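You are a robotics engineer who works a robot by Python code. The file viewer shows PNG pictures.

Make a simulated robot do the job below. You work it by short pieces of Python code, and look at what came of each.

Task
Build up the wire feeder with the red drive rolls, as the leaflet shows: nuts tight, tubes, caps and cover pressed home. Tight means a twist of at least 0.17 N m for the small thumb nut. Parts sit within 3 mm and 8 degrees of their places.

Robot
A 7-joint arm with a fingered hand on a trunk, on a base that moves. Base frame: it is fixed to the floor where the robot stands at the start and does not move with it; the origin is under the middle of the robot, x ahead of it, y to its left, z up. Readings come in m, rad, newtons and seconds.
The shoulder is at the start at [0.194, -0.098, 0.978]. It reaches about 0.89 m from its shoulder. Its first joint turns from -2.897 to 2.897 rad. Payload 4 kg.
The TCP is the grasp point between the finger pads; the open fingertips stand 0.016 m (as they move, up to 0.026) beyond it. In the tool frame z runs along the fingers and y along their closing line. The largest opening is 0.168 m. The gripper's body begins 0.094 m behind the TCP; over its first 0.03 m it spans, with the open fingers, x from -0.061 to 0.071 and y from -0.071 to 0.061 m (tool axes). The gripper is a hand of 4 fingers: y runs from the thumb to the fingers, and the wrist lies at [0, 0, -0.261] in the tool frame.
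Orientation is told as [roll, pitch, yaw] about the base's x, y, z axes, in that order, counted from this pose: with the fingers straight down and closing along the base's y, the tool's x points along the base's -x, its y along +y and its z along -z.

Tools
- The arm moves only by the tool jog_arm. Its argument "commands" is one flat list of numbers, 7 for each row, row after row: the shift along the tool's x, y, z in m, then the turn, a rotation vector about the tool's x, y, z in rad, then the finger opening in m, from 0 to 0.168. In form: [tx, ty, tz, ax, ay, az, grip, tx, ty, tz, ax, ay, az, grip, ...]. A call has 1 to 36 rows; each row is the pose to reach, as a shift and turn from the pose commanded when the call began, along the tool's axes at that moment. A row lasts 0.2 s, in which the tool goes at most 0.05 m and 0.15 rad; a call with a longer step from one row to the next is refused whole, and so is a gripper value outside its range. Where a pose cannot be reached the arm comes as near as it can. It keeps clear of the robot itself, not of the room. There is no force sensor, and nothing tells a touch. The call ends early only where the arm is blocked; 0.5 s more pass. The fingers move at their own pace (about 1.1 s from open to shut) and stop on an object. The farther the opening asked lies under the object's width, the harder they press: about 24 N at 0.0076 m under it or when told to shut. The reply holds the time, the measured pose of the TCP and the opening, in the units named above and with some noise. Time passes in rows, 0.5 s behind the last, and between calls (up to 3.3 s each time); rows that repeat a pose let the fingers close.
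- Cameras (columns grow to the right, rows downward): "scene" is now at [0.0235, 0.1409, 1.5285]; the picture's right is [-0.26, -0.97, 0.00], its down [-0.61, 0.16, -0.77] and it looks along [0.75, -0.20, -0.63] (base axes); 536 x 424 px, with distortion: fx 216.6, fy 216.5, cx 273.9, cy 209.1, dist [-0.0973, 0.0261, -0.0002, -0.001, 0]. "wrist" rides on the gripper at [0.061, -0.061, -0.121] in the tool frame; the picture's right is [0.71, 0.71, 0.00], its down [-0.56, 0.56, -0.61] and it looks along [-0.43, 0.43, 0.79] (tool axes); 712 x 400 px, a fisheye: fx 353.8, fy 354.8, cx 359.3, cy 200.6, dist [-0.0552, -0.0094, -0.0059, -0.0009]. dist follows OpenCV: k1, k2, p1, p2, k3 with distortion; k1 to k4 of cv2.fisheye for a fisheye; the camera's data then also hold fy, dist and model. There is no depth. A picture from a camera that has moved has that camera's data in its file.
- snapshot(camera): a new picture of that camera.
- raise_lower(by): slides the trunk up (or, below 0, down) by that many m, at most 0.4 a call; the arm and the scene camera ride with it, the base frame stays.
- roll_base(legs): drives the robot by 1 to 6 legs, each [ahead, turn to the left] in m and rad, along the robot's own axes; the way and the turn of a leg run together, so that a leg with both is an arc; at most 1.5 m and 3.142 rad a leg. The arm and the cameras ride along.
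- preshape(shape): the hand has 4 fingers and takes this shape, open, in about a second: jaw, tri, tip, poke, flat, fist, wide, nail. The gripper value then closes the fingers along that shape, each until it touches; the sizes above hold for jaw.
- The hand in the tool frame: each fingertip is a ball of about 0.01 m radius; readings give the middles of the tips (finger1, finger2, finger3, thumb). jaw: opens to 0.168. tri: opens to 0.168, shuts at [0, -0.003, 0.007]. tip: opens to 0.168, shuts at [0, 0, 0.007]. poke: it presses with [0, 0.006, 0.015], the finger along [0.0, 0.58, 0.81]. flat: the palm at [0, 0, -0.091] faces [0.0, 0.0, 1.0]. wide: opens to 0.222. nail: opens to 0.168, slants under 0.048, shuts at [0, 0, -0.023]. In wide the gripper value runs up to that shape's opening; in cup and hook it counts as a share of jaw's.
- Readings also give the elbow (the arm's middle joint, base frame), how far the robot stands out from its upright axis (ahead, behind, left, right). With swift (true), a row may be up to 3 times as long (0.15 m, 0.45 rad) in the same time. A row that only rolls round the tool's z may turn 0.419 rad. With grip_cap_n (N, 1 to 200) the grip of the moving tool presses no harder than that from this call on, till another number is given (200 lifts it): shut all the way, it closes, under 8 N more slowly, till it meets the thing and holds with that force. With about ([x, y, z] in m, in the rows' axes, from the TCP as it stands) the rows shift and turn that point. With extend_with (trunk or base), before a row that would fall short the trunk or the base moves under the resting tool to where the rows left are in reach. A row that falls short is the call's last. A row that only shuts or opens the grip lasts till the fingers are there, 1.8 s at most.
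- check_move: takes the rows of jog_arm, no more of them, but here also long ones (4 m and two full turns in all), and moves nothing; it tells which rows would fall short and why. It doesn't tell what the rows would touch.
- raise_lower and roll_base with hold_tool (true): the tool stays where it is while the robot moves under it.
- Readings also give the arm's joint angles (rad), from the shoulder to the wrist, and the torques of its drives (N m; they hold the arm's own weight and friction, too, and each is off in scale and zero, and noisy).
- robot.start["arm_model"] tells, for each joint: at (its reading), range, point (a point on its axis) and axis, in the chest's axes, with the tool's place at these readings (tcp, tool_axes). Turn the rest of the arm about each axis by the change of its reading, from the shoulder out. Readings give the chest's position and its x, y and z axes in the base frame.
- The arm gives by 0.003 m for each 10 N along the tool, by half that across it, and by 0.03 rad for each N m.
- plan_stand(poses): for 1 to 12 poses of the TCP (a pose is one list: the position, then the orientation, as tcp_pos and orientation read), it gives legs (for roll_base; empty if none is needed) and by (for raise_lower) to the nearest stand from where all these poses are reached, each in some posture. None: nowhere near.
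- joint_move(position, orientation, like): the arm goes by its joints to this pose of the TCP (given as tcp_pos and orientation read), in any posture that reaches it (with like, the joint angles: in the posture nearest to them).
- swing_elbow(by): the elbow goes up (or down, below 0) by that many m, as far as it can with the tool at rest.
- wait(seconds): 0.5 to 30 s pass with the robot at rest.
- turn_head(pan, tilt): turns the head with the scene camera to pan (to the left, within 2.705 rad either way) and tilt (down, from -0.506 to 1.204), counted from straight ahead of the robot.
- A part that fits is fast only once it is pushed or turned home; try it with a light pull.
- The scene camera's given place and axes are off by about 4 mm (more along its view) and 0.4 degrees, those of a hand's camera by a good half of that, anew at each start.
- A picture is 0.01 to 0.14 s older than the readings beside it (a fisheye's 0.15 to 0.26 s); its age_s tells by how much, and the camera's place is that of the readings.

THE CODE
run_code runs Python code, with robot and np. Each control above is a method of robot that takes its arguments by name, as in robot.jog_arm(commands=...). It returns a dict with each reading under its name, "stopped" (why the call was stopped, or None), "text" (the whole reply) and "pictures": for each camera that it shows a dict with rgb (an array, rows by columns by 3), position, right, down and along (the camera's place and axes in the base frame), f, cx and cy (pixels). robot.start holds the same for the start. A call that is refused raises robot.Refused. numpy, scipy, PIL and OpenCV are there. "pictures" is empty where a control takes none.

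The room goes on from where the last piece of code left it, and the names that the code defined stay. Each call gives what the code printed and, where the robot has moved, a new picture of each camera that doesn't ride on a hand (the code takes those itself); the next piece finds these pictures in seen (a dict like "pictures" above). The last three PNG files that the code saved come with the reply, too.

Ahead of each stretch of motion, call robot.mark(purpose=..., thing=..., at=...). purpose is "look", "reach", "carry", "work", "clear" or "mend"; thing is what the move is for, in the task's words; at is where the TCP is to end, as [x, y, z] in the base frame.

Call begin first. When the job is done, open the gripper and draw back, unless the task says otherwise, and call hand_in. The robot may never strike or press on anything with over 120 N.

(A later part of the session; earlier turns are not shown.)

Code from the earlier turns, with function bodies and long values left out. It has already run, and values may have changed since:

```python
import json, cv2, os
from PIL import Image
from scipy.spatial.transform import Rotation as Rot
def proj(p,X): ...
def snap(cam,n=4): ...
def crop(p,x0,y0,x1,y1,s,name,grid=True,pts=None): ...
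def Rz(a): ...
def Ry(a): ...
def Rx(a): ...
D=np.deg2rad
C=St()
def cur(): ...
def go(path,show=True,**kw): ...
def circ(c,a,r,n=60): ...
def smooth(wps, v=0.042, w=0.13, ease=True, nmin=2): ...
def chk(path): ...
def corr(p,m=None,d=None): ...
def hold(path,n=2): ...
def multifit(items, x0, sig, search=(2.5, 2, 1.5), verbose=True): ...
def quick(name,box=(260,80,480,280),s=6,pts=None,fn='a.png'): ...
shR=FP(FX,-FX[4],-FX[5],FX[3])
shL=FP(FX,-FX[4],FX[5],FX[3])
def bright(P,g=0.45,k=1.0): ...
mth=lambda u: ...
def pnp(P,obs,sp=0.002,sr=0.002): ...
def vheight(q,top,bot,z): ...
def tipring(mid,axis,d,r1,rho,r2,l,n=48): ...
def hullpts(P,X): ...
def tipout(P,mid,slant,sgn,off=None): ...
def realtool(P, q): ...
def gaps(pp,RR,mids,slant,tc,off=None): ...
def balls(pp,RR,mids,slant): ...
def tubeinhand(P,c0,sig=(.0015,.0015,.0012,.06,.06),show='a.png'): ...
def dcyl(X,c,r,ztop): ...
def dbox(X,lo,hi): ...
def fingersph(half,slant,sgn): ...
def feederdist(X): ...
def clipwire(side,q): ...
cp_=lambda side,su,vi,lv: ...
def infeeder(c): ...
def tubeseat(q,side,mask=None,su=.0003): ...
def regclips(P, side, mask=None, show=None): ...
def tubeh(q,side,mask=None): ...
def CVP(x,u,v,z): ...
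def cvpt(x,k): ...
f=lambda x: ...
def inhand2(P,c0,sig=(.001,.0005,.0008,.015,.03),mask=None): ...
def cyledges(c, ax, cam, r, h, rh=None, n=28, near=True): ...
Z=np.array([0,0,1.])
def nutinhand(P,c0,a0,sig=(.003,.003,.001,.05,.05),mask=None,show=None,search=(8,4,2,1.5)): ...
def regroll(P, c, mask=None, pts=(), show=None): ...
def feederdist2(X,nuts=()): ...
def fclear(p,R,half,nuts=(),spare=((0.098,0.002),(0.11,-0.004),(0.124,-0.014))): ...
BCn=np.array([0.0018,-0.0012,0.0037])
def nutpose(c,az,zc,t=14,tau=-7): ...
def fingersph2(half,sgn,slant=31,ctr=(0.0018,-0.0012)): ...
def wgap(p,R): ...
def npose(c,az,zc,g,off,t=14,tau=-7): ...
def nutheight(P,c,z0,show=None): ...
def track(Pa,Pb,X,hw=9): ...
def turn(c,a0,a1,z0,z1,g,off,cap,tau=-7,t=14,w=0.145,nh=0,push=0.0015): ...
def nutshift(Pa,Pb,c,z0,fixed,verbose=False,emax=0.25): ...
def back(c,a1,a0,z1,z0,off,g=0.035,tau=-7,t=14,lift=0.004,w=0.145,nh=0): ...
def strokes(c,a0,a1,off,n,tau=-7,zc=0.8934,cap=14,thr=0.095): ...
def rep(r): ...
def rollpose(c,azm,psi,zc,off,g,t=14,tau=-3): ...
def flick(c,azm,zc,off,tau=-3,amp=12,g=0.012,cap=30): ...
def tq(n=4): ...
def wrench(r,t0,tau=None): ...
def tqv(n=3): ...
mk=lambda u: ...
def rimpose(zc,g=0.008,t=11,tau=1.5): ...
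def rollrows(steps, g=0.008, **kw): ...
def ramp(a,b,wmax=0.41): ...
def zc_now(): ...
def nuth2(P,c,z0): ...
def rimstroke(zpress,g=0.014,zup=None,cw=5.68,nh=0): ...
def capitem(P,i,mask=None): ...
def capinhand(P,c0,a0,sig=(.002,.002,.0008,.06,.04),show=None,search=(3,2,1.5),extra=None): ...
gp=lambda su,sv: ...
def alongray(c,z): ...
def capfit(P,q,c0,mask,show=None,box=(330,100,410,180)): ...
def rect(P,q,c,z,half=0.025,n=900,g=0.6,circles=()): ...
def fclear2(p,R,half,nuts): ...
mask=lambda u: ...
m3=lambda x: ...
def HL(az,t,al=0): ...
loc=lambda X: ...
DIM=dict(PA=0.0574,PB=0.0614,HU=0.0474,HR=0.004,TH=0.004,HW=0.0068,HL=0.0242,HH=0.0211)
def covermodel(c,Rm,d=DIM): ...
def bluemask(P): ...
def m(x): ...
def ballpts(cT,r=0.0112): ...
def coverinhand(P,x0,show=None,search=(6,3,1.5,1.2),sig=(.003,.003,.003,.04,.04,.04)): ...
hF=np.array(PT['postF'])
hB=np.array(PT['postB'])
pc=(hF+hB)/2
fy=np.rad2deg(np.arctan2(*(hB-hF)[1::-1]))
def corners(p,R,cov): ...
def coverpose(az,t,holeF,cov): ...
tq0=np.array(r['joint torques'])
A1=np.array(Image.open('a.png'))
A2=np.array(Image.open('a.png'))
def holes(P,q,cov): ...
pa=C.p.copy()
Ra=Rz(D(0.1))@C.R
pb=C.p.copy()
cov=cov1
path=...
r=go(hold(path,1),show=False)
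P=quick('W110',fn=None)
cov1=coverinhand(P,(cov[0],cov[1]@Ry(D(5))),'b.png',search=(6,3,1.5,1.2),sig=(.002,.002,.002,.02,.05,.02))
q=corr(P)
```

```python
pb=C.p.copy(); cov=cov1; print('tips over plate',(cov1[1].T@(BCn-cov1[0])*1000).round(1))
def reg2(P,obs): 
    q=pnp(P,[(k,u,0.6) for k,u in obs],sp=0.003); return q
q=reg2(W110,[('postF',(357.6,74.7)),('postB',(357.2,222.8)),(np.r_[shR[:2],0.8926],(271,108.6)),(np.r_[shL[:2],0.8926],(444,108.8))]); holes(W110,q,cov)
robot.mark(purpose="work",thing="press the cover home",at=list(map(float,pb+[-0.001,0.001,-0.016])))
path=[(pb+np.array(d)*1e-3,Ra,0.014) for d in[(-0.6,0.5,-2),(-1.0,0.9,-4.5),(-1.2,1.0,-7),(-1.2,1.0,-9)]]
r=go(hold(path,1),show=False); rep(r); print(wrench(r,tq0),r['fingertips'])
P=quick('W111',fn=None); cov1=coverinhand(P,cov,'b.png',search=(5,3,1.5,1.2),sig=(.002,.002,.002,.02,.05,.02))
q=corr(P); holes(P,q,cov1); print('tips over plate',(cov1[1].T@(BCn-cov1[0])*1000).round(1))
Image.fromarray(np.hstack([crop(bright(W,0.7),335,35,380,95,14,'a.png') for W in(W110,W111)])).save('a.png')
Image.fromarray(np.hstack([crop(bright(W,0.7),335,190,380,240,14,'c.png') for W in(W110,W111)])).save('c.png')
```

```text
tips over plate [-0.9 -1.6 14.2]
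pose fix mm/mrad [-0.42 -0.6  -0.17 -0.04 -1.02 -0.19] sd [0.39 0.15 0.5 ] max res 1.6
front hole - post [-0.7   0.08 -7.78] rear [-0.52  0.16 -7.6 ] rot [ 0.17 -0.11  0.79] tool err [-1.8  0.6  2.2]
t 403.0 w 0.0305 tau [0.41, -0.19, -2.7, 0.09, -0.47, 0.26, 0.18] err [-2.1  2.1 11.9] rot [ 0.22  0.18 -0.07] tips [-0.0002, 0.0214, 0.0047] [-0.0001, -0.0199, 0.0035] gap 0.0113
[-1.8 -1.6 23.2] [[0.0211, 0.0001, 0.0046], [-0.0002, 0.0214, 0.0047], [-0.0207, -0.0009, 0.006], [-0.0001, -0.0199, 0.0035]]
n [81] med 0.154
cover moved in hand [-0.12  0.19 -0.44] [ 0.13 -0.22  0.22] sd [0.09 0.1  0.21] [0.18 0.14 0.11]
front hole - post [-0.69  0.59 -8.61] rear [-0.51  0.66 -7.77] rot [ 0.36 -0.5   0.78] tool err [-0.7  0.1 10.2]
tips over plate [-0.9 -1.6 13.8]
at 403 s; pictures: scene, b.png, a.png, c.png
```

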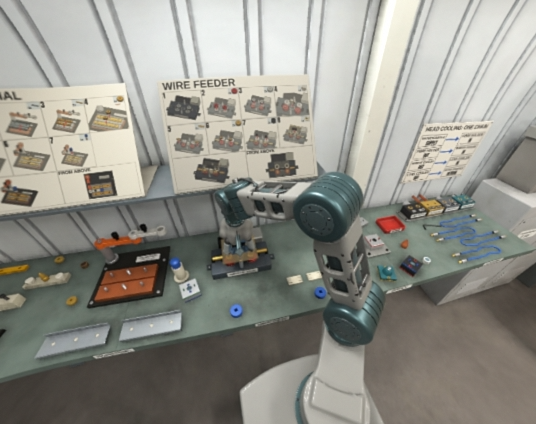

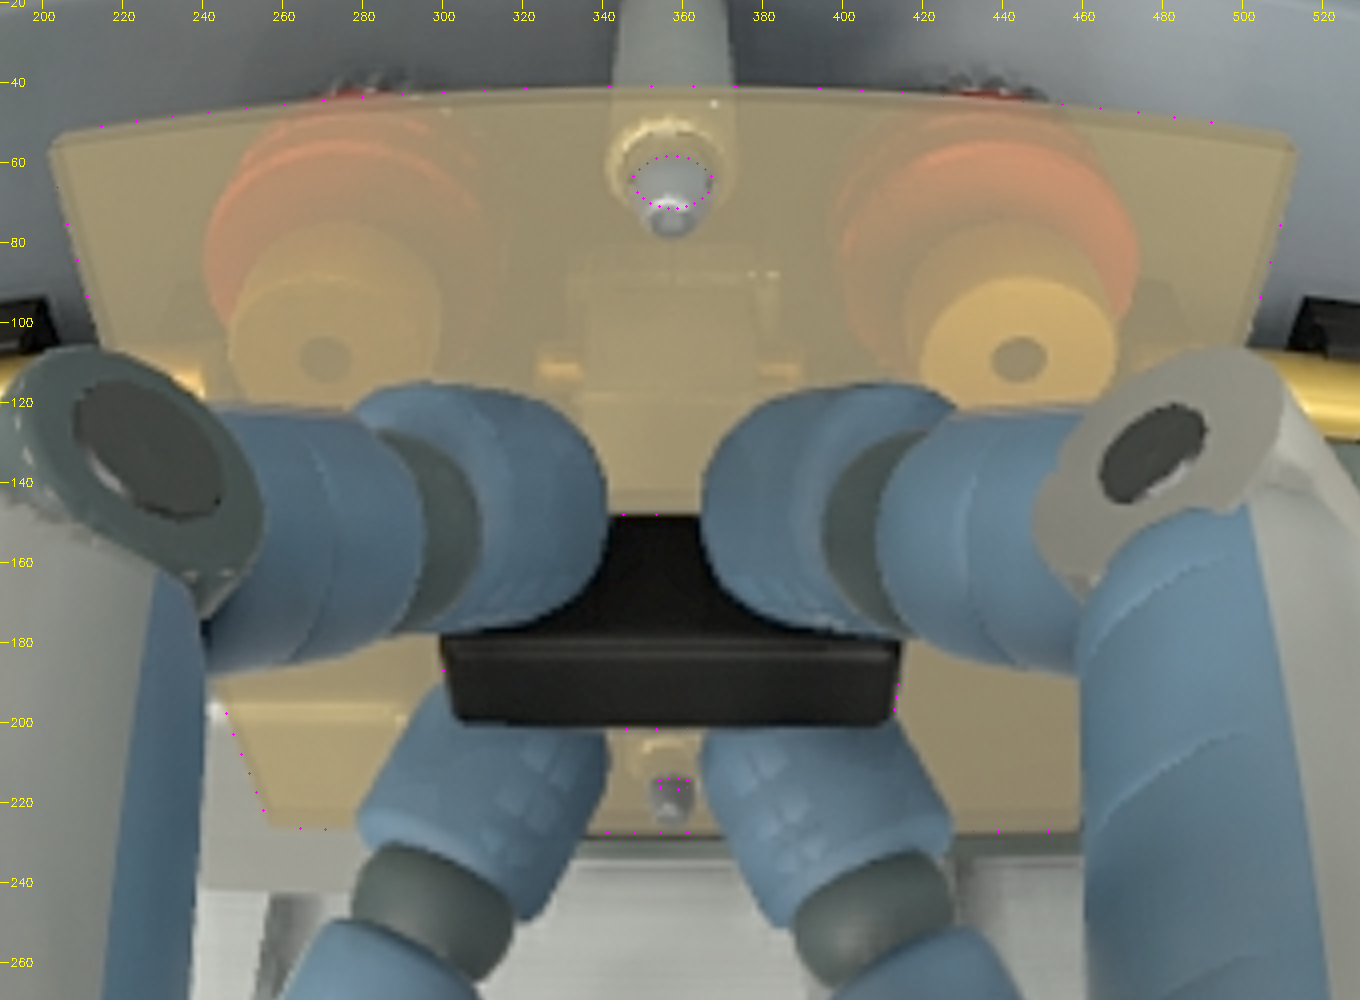

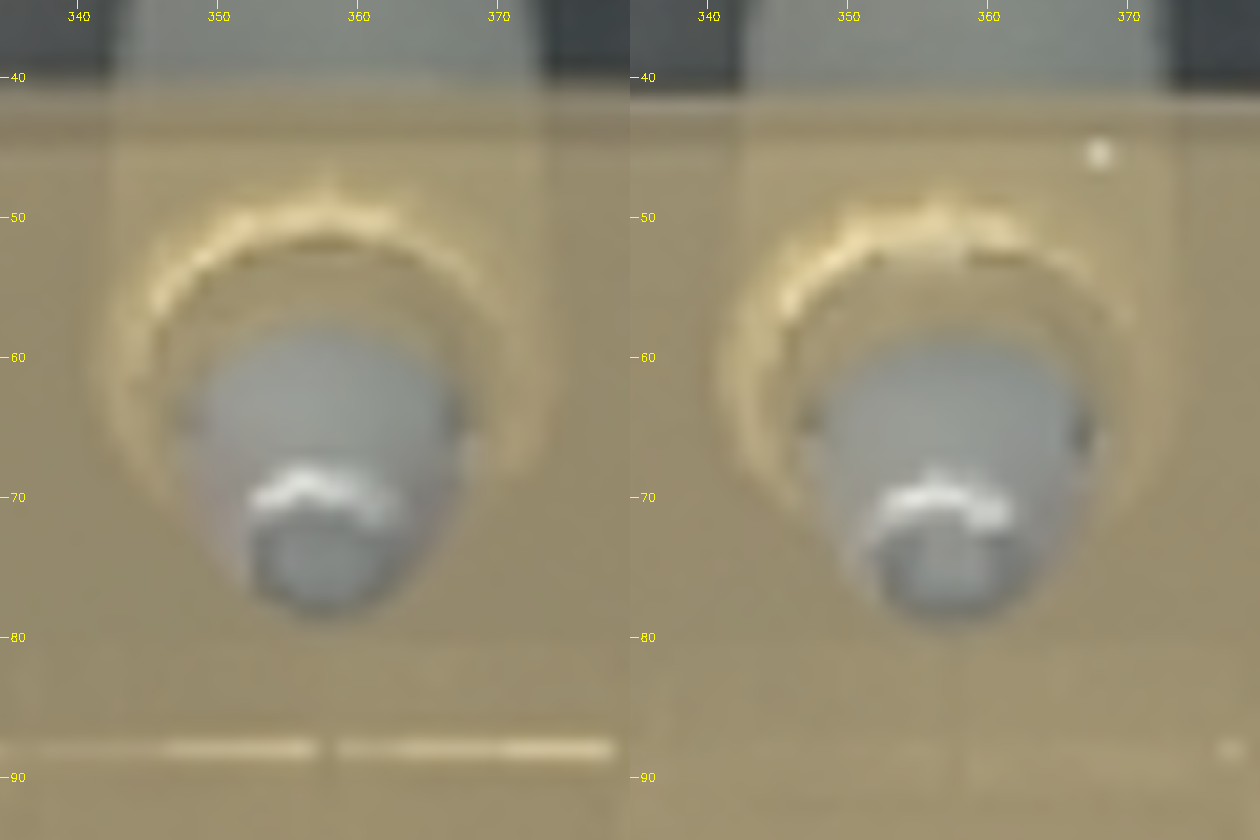

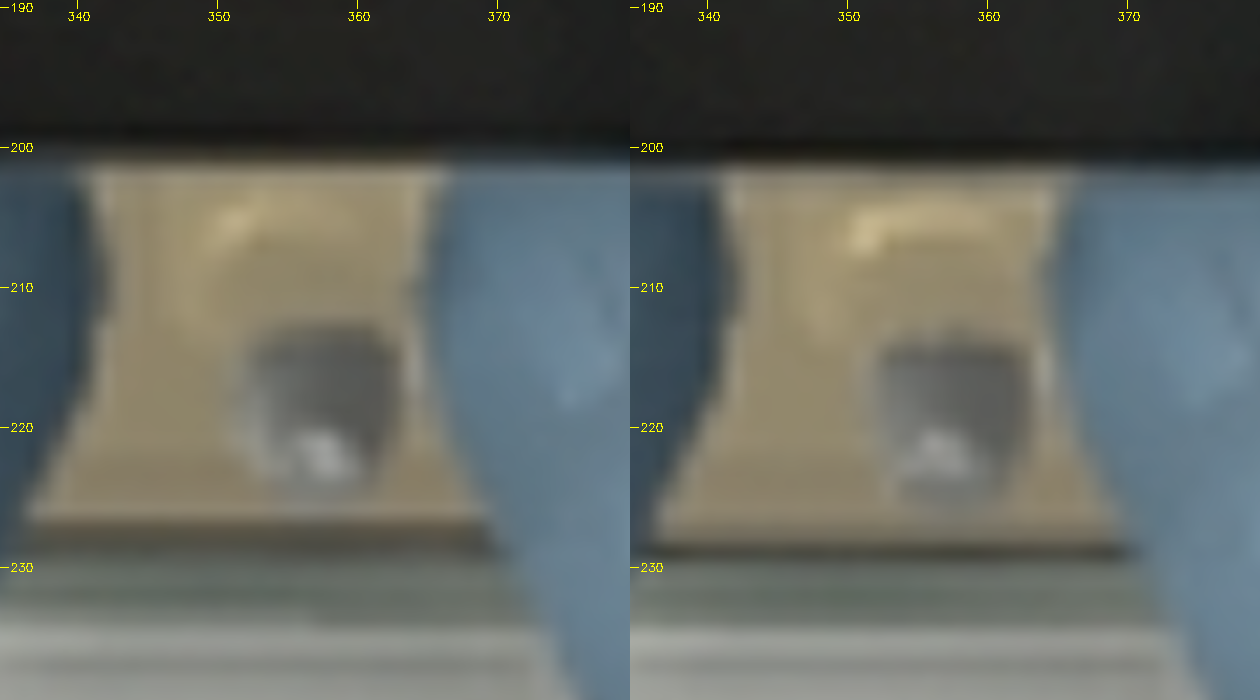

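```python
pc_=C.p.copy(); cov=cov1
path=[(pc_+np.array(d)*1e-3,Ra,0.014) for d in[(-0.2,0,-3),(-0.3,0,-6.5),(-0.4,0,-9),(-0.4,0,-10.5)]]
r=go(hold(path,1),show=False); rep(r); print(wrench(r,tq0),r['fingertips'])
P=quick('W112',fn=None); cov1=coverinhand(P,cov,'b.png',search=(5,3,1.5,1.2),sig=(.002,.002,.002,.02,.05,.02))
q=corr(P); holes(P,q,cov1); print('tips over plate',(cov1[1].T@(BCn-cov1[0])*1000).round(1))
Image.fromarray(np.hstack([crop(bright(W,0.7),335,35,380,95,14,'a.png') for W in(W111,W112)])).save('a.png')
Image.fromarray(np.hstack([crop(bright(W,0.7),335,190,380,240,14,'c.png') for W in(W111,W112)])).save('c.png')
```

```text
t 404.1 w 0.0326 tau [-1.46, -0.47, 6.31, 5.89, -1.43, 1.27, 0.17] err [-0.5  1.3 21.1] rot [ 0.62 -0.06 -0.11] tips [-0.0002, 0.0214, 0.0047] [-0.0001, -0.0199, 0.0035] gap 0.0126
[-2.  -4.  44.6] [[0.0211, 0.0001, 0.0046], [-0.0002, 0.0214, 0.0047], [-0.0207, -0.0009, 0.006], [-0.0001, -0.0199, 0.0035]]
n [82] med 0.105
cover moved in hand [-0.34 -0.07 -0.72] [-0.22  0.4   0.03] sd [0.09 0.09 0.19] [0.18 0.13 0.11]
front hole - post [-2.1   0.3  -8.54] rear [-1.92  0.4  -7.95] rot [ 0.5  -0.35  0.8 ] tool err [-1.8 -0.  19.9]
tips over plate [-1.  -1.4 13. ]
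at 404 s; pictures: scene, b.png, a.png, c.png
```

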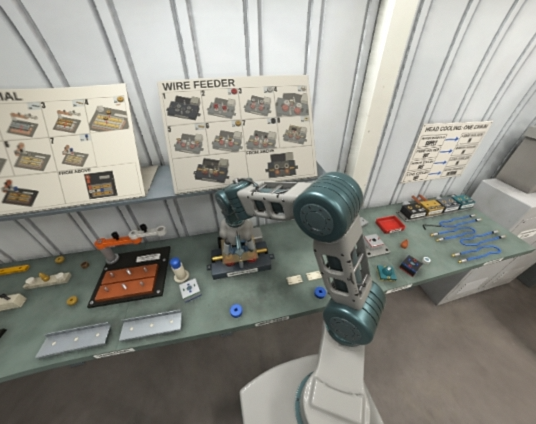

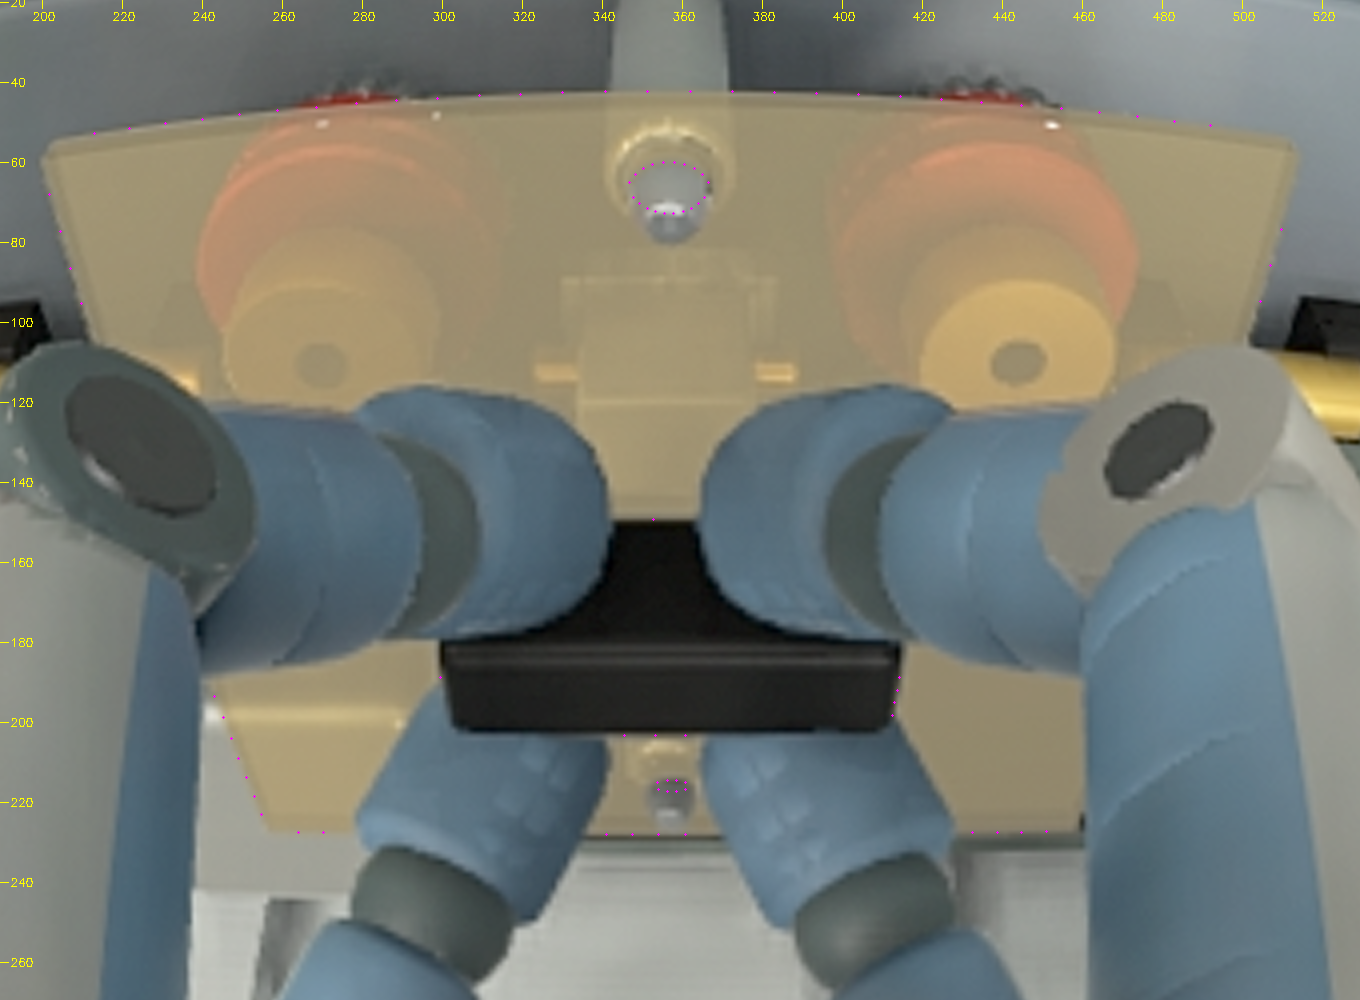

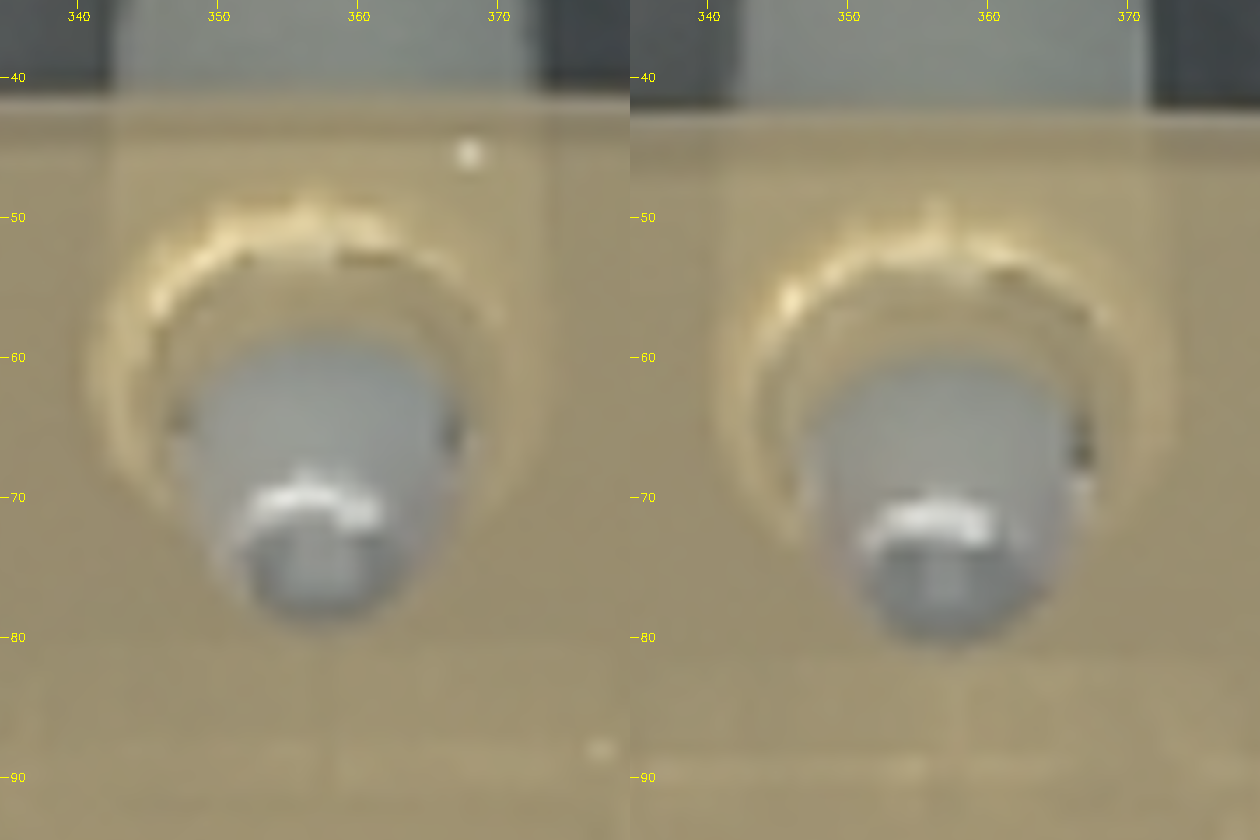

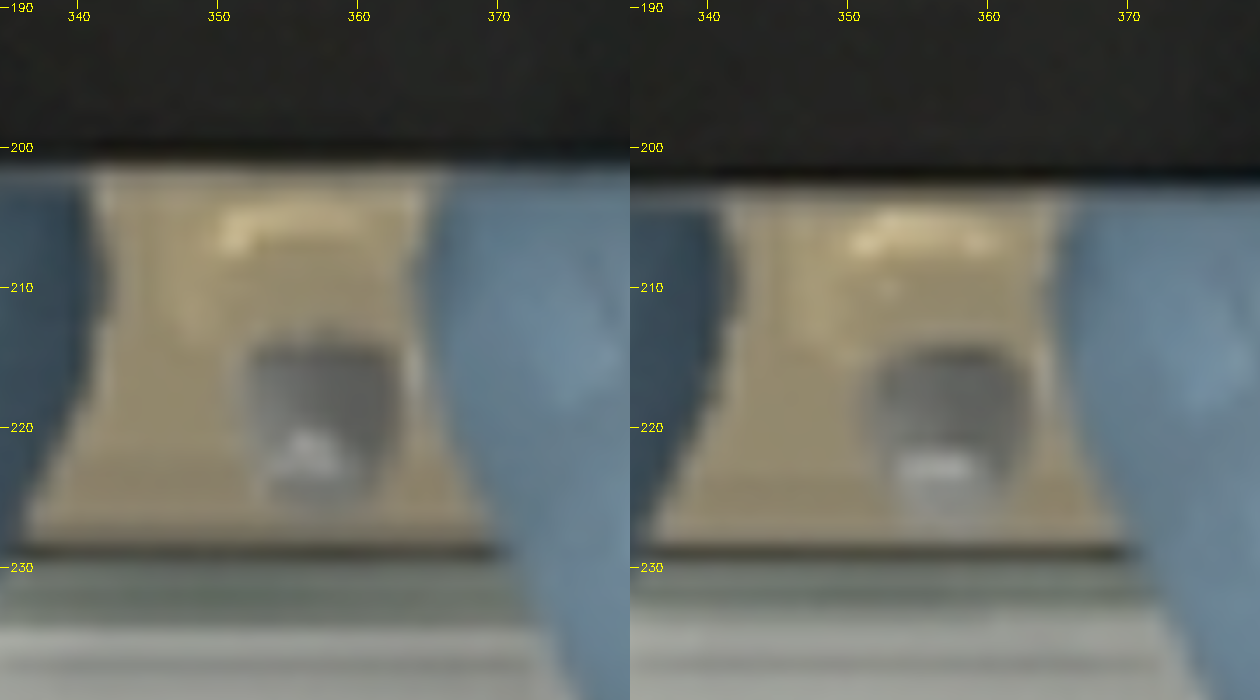

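```python
pd=C.p.copy(); cov=cov1
pl=pb+np.array([-0.0015,0.001,0.0058])
robot.mark(purpose="work",thing="try the cover with a light pull",at=list(map(float,pl)))
path=[(pd+(pl-pd)*s,Ra,0.014) for s in(0.2,0.48,0.74,0.9,1.0)]
r=go(hold(path,2),show=False); rep(r); print(wrench(r,tq0),r['fingertips'])
P=quick('W113',fn=None); cov1=coverinhand(P,cov,'b.png',search=(5,3,1.5,1.2),sig=(.002,.002,.002,.02,.05,.02))
q=corr(P); holes(P,q,cov1); print('tips over plate',(cov1[1].T@(BCn-cov1[0])*1000).round(1))
Image.fromarray(np.hstack([crop(bright(W,0.7),335,35,380,95,14,'a.png') for W in(W111,W113)])).save('a.png')
Image.fromarray(np.hstack([crop(bright(W,0.7),335,190,380,240,14,'c.png') for W in(W111,W113)])).save('c.png')
```

```text
t 405.6 w 0.0305 tau [1.13, 0.3, -15.53, -8.77, 0.77, -1.08, 0.1] err [ 0.2  0.1 -2.7] rot [-0.02  0.5   0.09] tips [-0.0002, 0.0214, 0.0047] [-0.0006, -0.021, 0.0048] gap 0.0118
[-1.4  0.2 -7.4] [[0.021, 0.0003, 0.0051], [-0.0002, 0.0214, 0.0047], [-0.0207, -0.0009, 0.006], [-0.0006, -0.021, 0.0048]]
n [82] med 0.20299999999999999
cover moved in hand [ 0.46 -0.27  0.99] [ 0.31 -0.21 -0.11] sd [0.1 0.1 0.2] [0.18 0.14 0.11]
front hole - post [-1.72  0.35 -7.61] rear [-1.54  0.39 -7.7 ] rot [0.15 0.06 0.76] tool err [-1.1  0.1 -3.7]
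tips over plate [-0.7 -1.4 14.1]
at 406 s; pictures: scene, b.png, a.png, c.png
```

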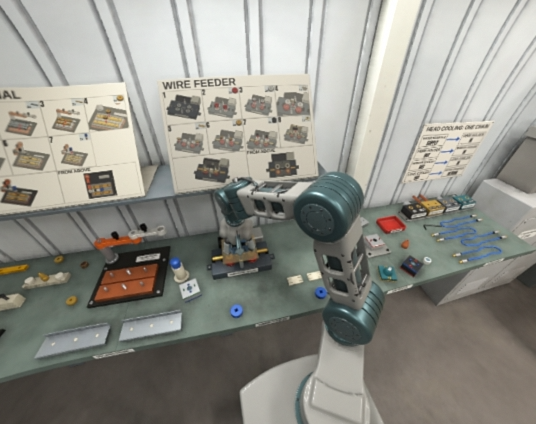

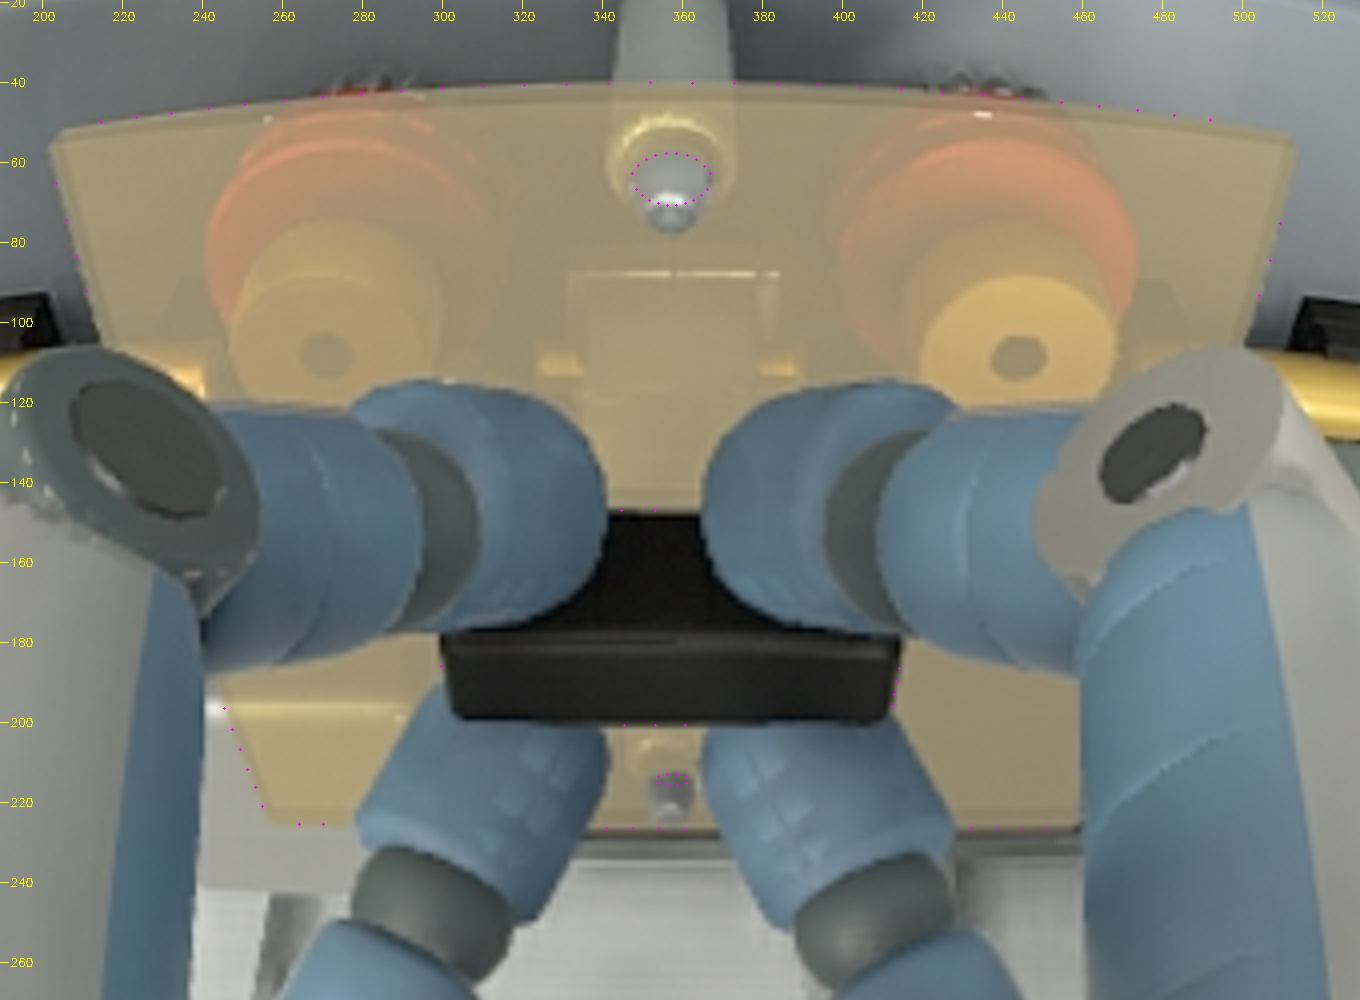

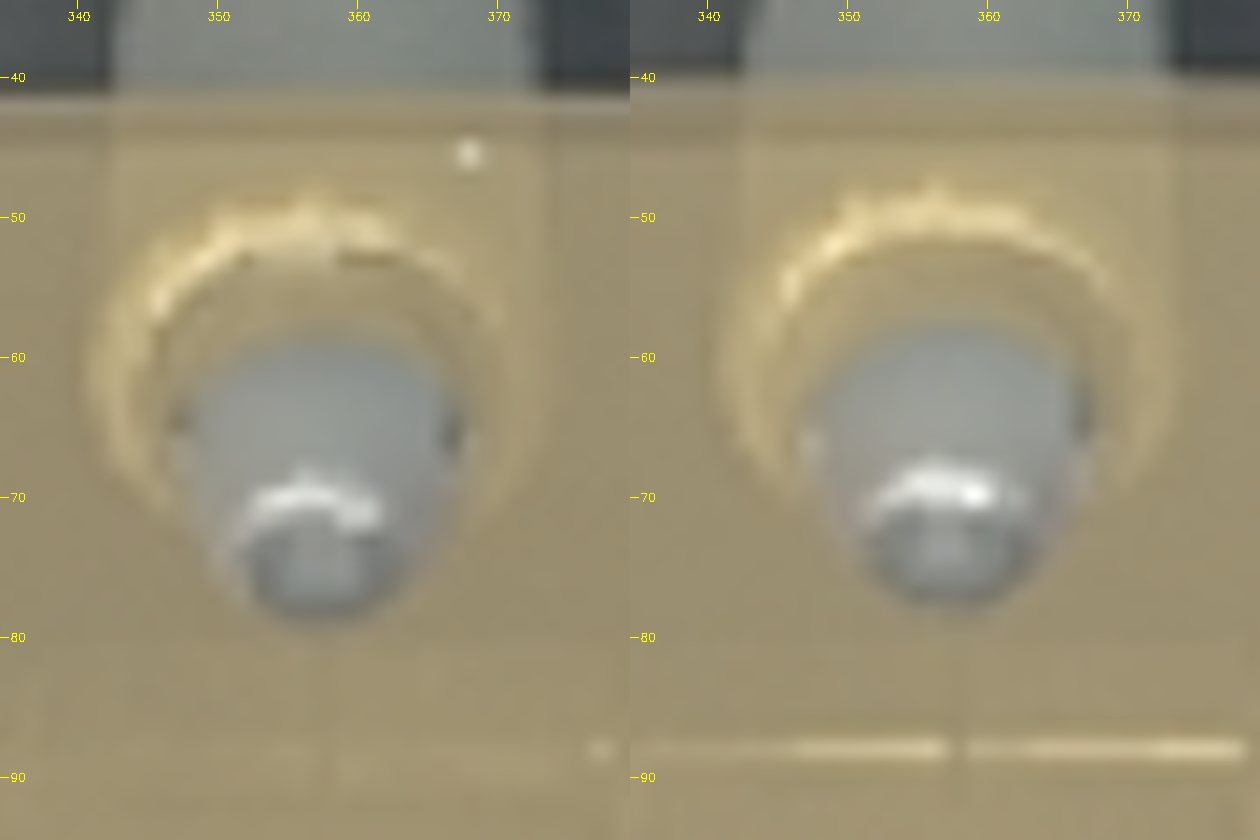

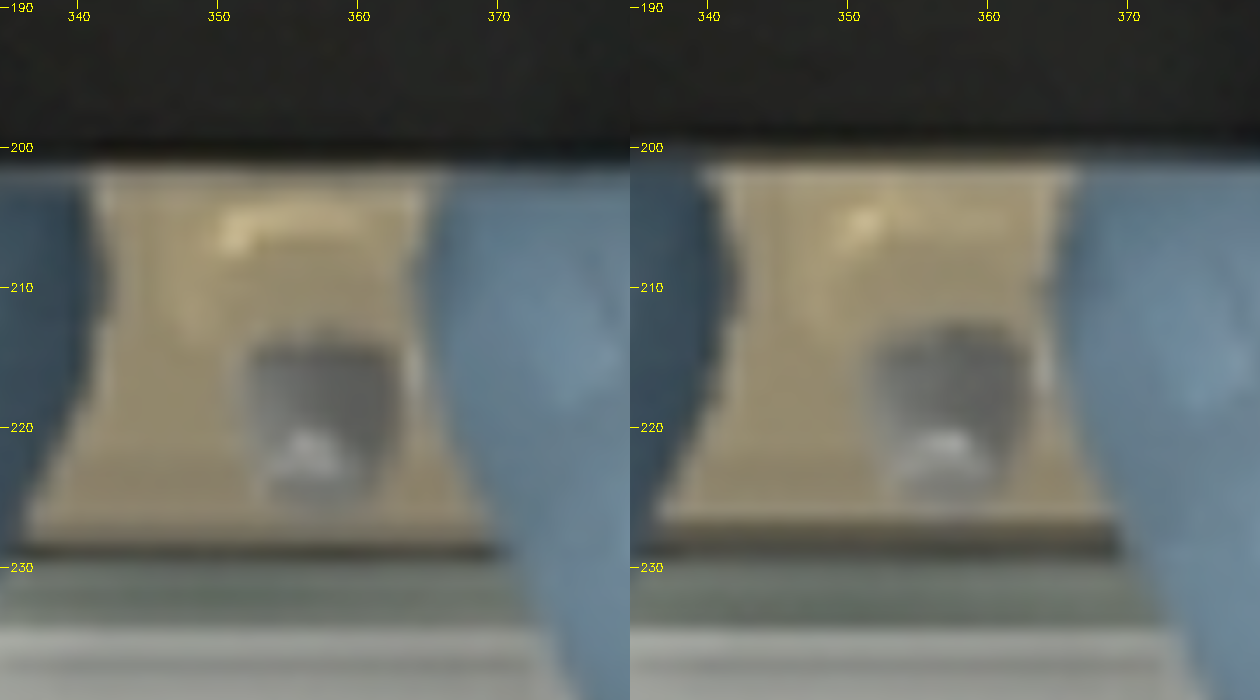

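```python
s0=cur()
pe=np.array([0.545,0.315,1.0]); Re=HL(-44.5,12,0.5)
wps=[(s0[0],s0[1],0.047),(s0[0]+[-0.002,0,0.02],s0[1],0.05),(np.array([0.652,0.319,0.972]),s0[1],0.07),(np.array([0.60,0.317,0.995]),Re,0.13),(pe,Re,0.168)]
path=[(s0[0]-[0,0,0.001],s0[1],0.047),(s0[0],s0[1],0.047)]+smooth(wps,v=0.035)
for p,R,g in path: print(p.round(3),round(g,3),wgap(p,R))
chk(path)
robot.mark(purpose="clear",thing="cover",at=list(map(float,pe)))
r=go(hold(path,3),show=False); rep(r)
P=quick('W114',fn=None)
Image.fromarray(bright(P,0.75)['rgb']).resize((1424,800),Image.BICUBIC).save('b.png')
u=proj(corr(P),[0.67,0.321,0.88])[0]; print(u)
crop(bright(P,0.75),int(u[0])-150,max(0,int(u[1])-90),int(u[0])+150,int(u[1])+90,4,'a.png')
```

```text
[0.67  0.319 0.926] 0.047 9.8
[0.67  0.319 0.927] 0.047 9.8
[0.668 0.319 0.945] 0.05 11.4
[0.652 0.319 0.972] 0.07 27.8
[0.624 0.318 0.988] 0.105 50.9
[0.592 0.317 0.996] 0.136 78.7
[0.56  0.316 1.   ] 0.158 111.1
[0.545 0.315 1.   ] 0.168 125.8
t 407.9 w 0.1677 tau [0.46, 0.45, -6.77, -6.88, 0.18, -0.07, 0.04] err [0.8 1.  0.5] rot [ 0.1   0.03 -0.01] tips [0.0002, 0.0931, 0.0067] [0.0002, -0.0928, 0.007] gap 0.1313
[360.71998514 181.38839279]
at 408 s; pictures: scene, b.png, a.png
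```

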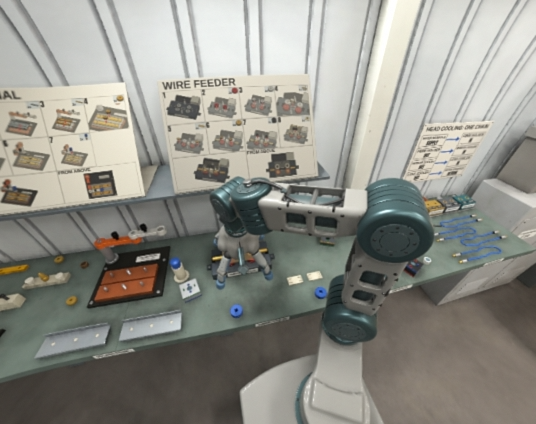

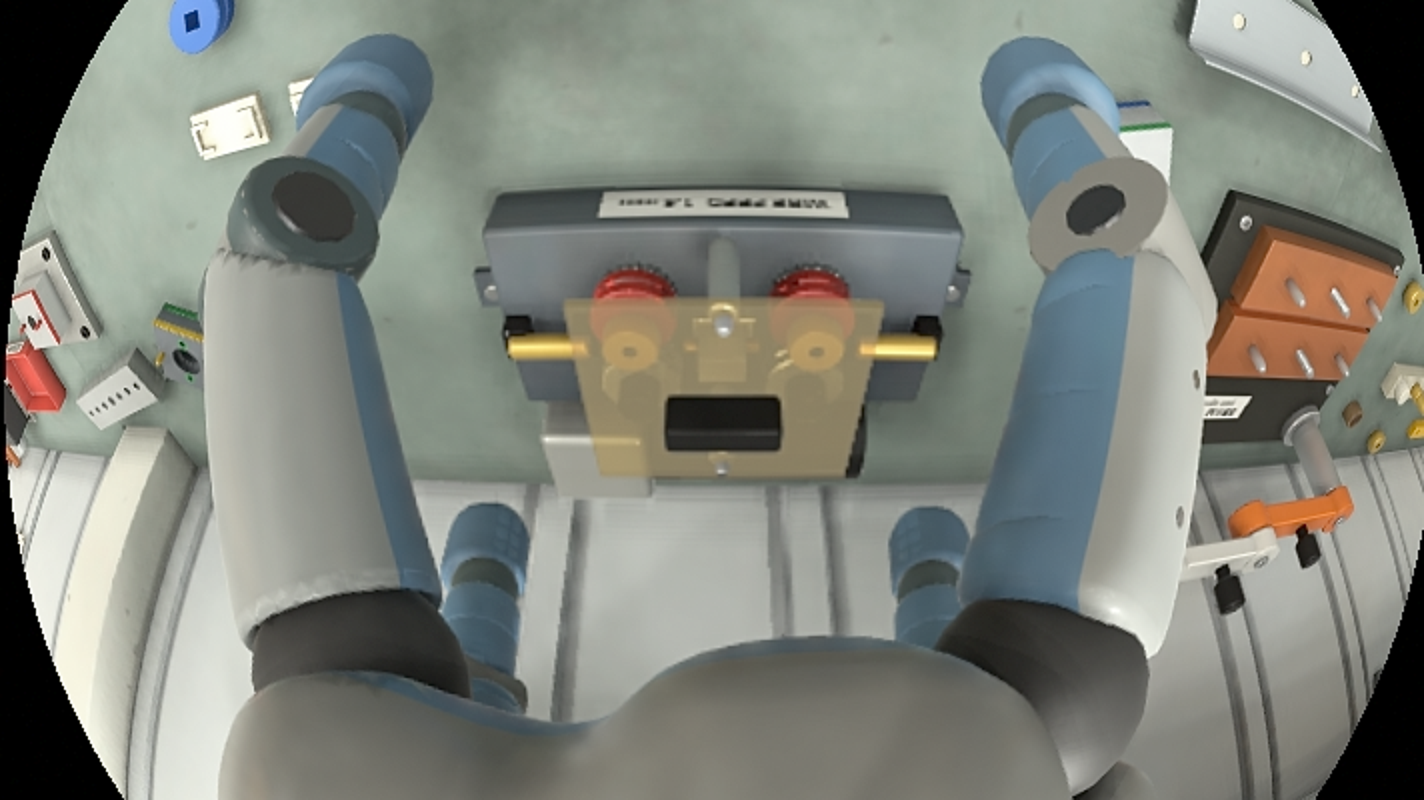

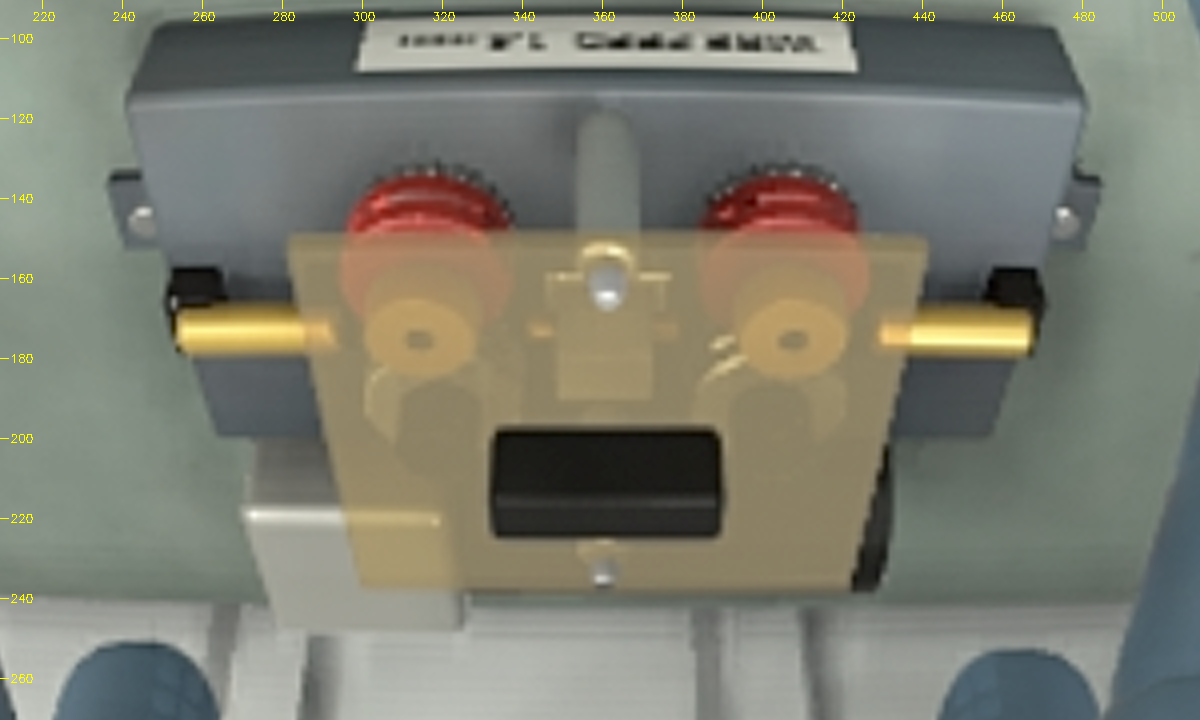

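```python
P=W114; qq=dict(corr(bright(P,0.7)),done=True)
m=lambda x:covermodel(x[:3],Rz(x[3])@Ry(x[4])@Rx(x[5]))
x,sd=multifit([(qq,m,None)],np.r_[pc[:2],0.9045,D(fy),0,0],np.r_[.003,.003,.003,.03,.03,.03],search=(3,1.5,1.2)); print('cover',x[:3].round(4),np.rad2deg(x[3:]).round(2),'posts mid',pc,fy)
S=snap('scene',6)
crop(S,155,70,325,195,7,'a.png',grid=False)
S0=robot.start['pictures']['scene']
# warp the start picture onto the bench plane of the present one
def bench(S):
    ys=np.linspace(1.0,-0.5,1300); xs=np.linspace(0.88,0.38,430); X,Y=np.meshgrid(xs,ys,indexing='ij')
    u=proj(S,np.c_[X.ravel(),Y.ravel(),np.full(X.size,0.825)]).astype(np.float32).reshape(*X.shape,2); return cv2.remap(S['rgb'],u[...,0],u[...,1],cv2.INTER_CUBIC)
Image.fromarray(np.vstack([bench(S0),bench(S)])).save('b.png')
```

```text
n [129] med 0.175
cover [0.6669 0.3212 0.9058] [ 0.75  0.29 -0.01] posts mid [0.66987346 0.32041376 0.90875019] 0.7430372296017922
at 408 s; pictures: a.png, b.png
```

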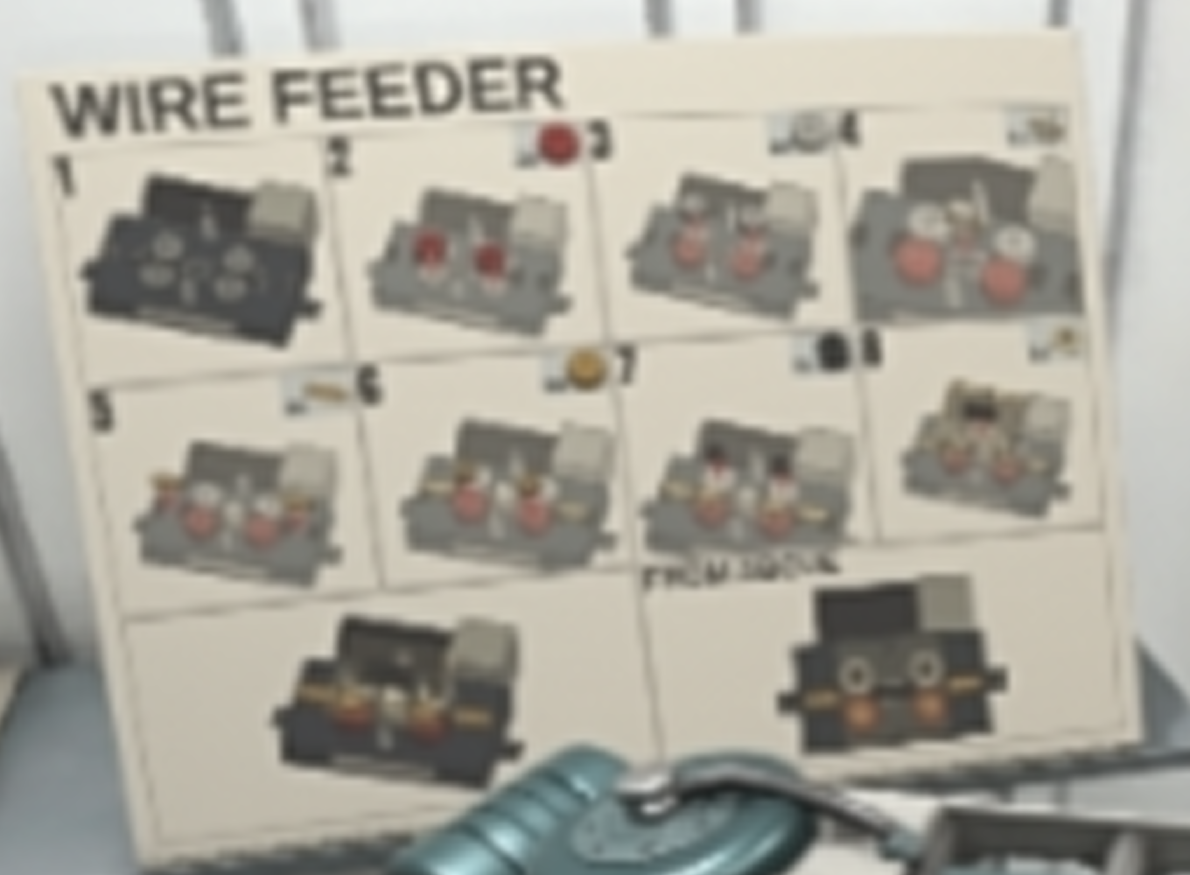

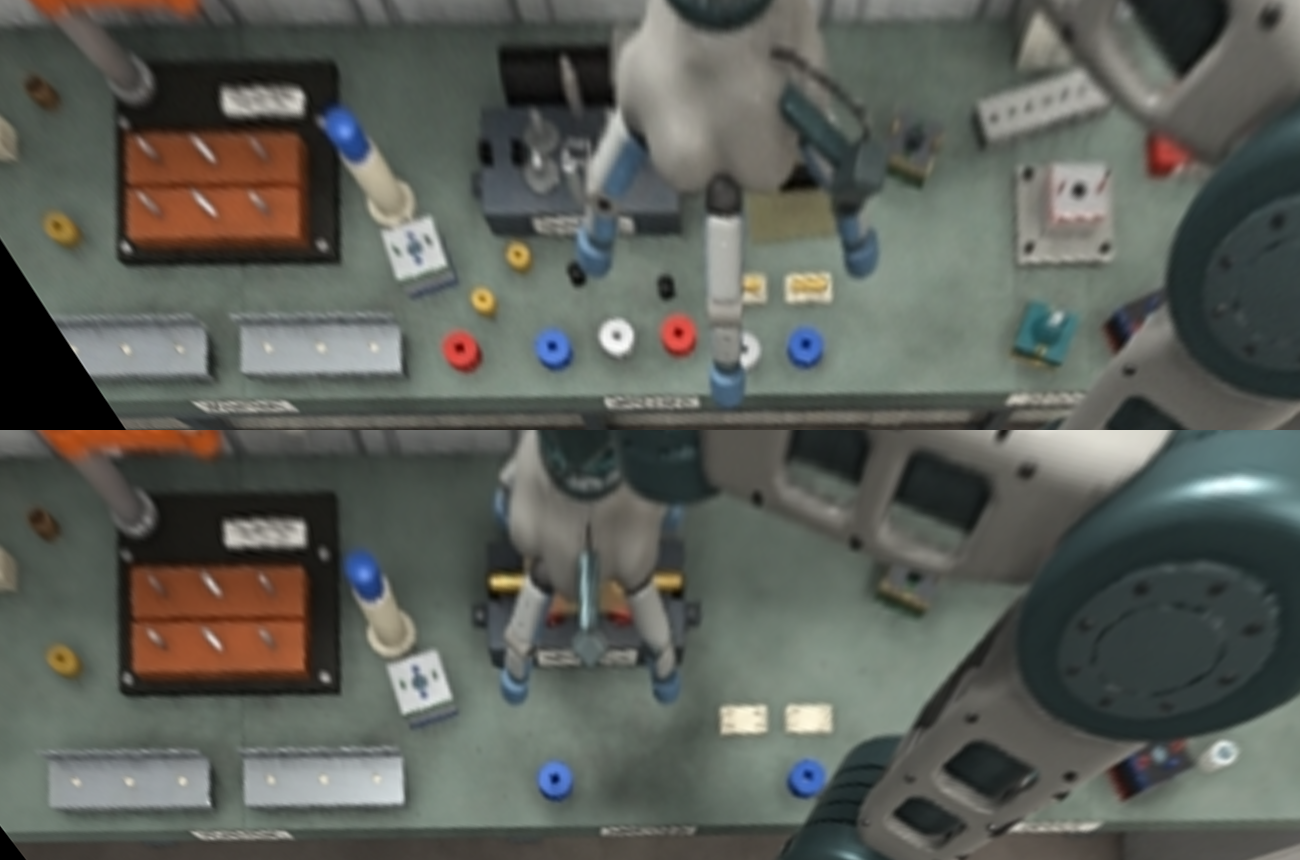

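Request:
hand_in()

```text
Handed in.
```

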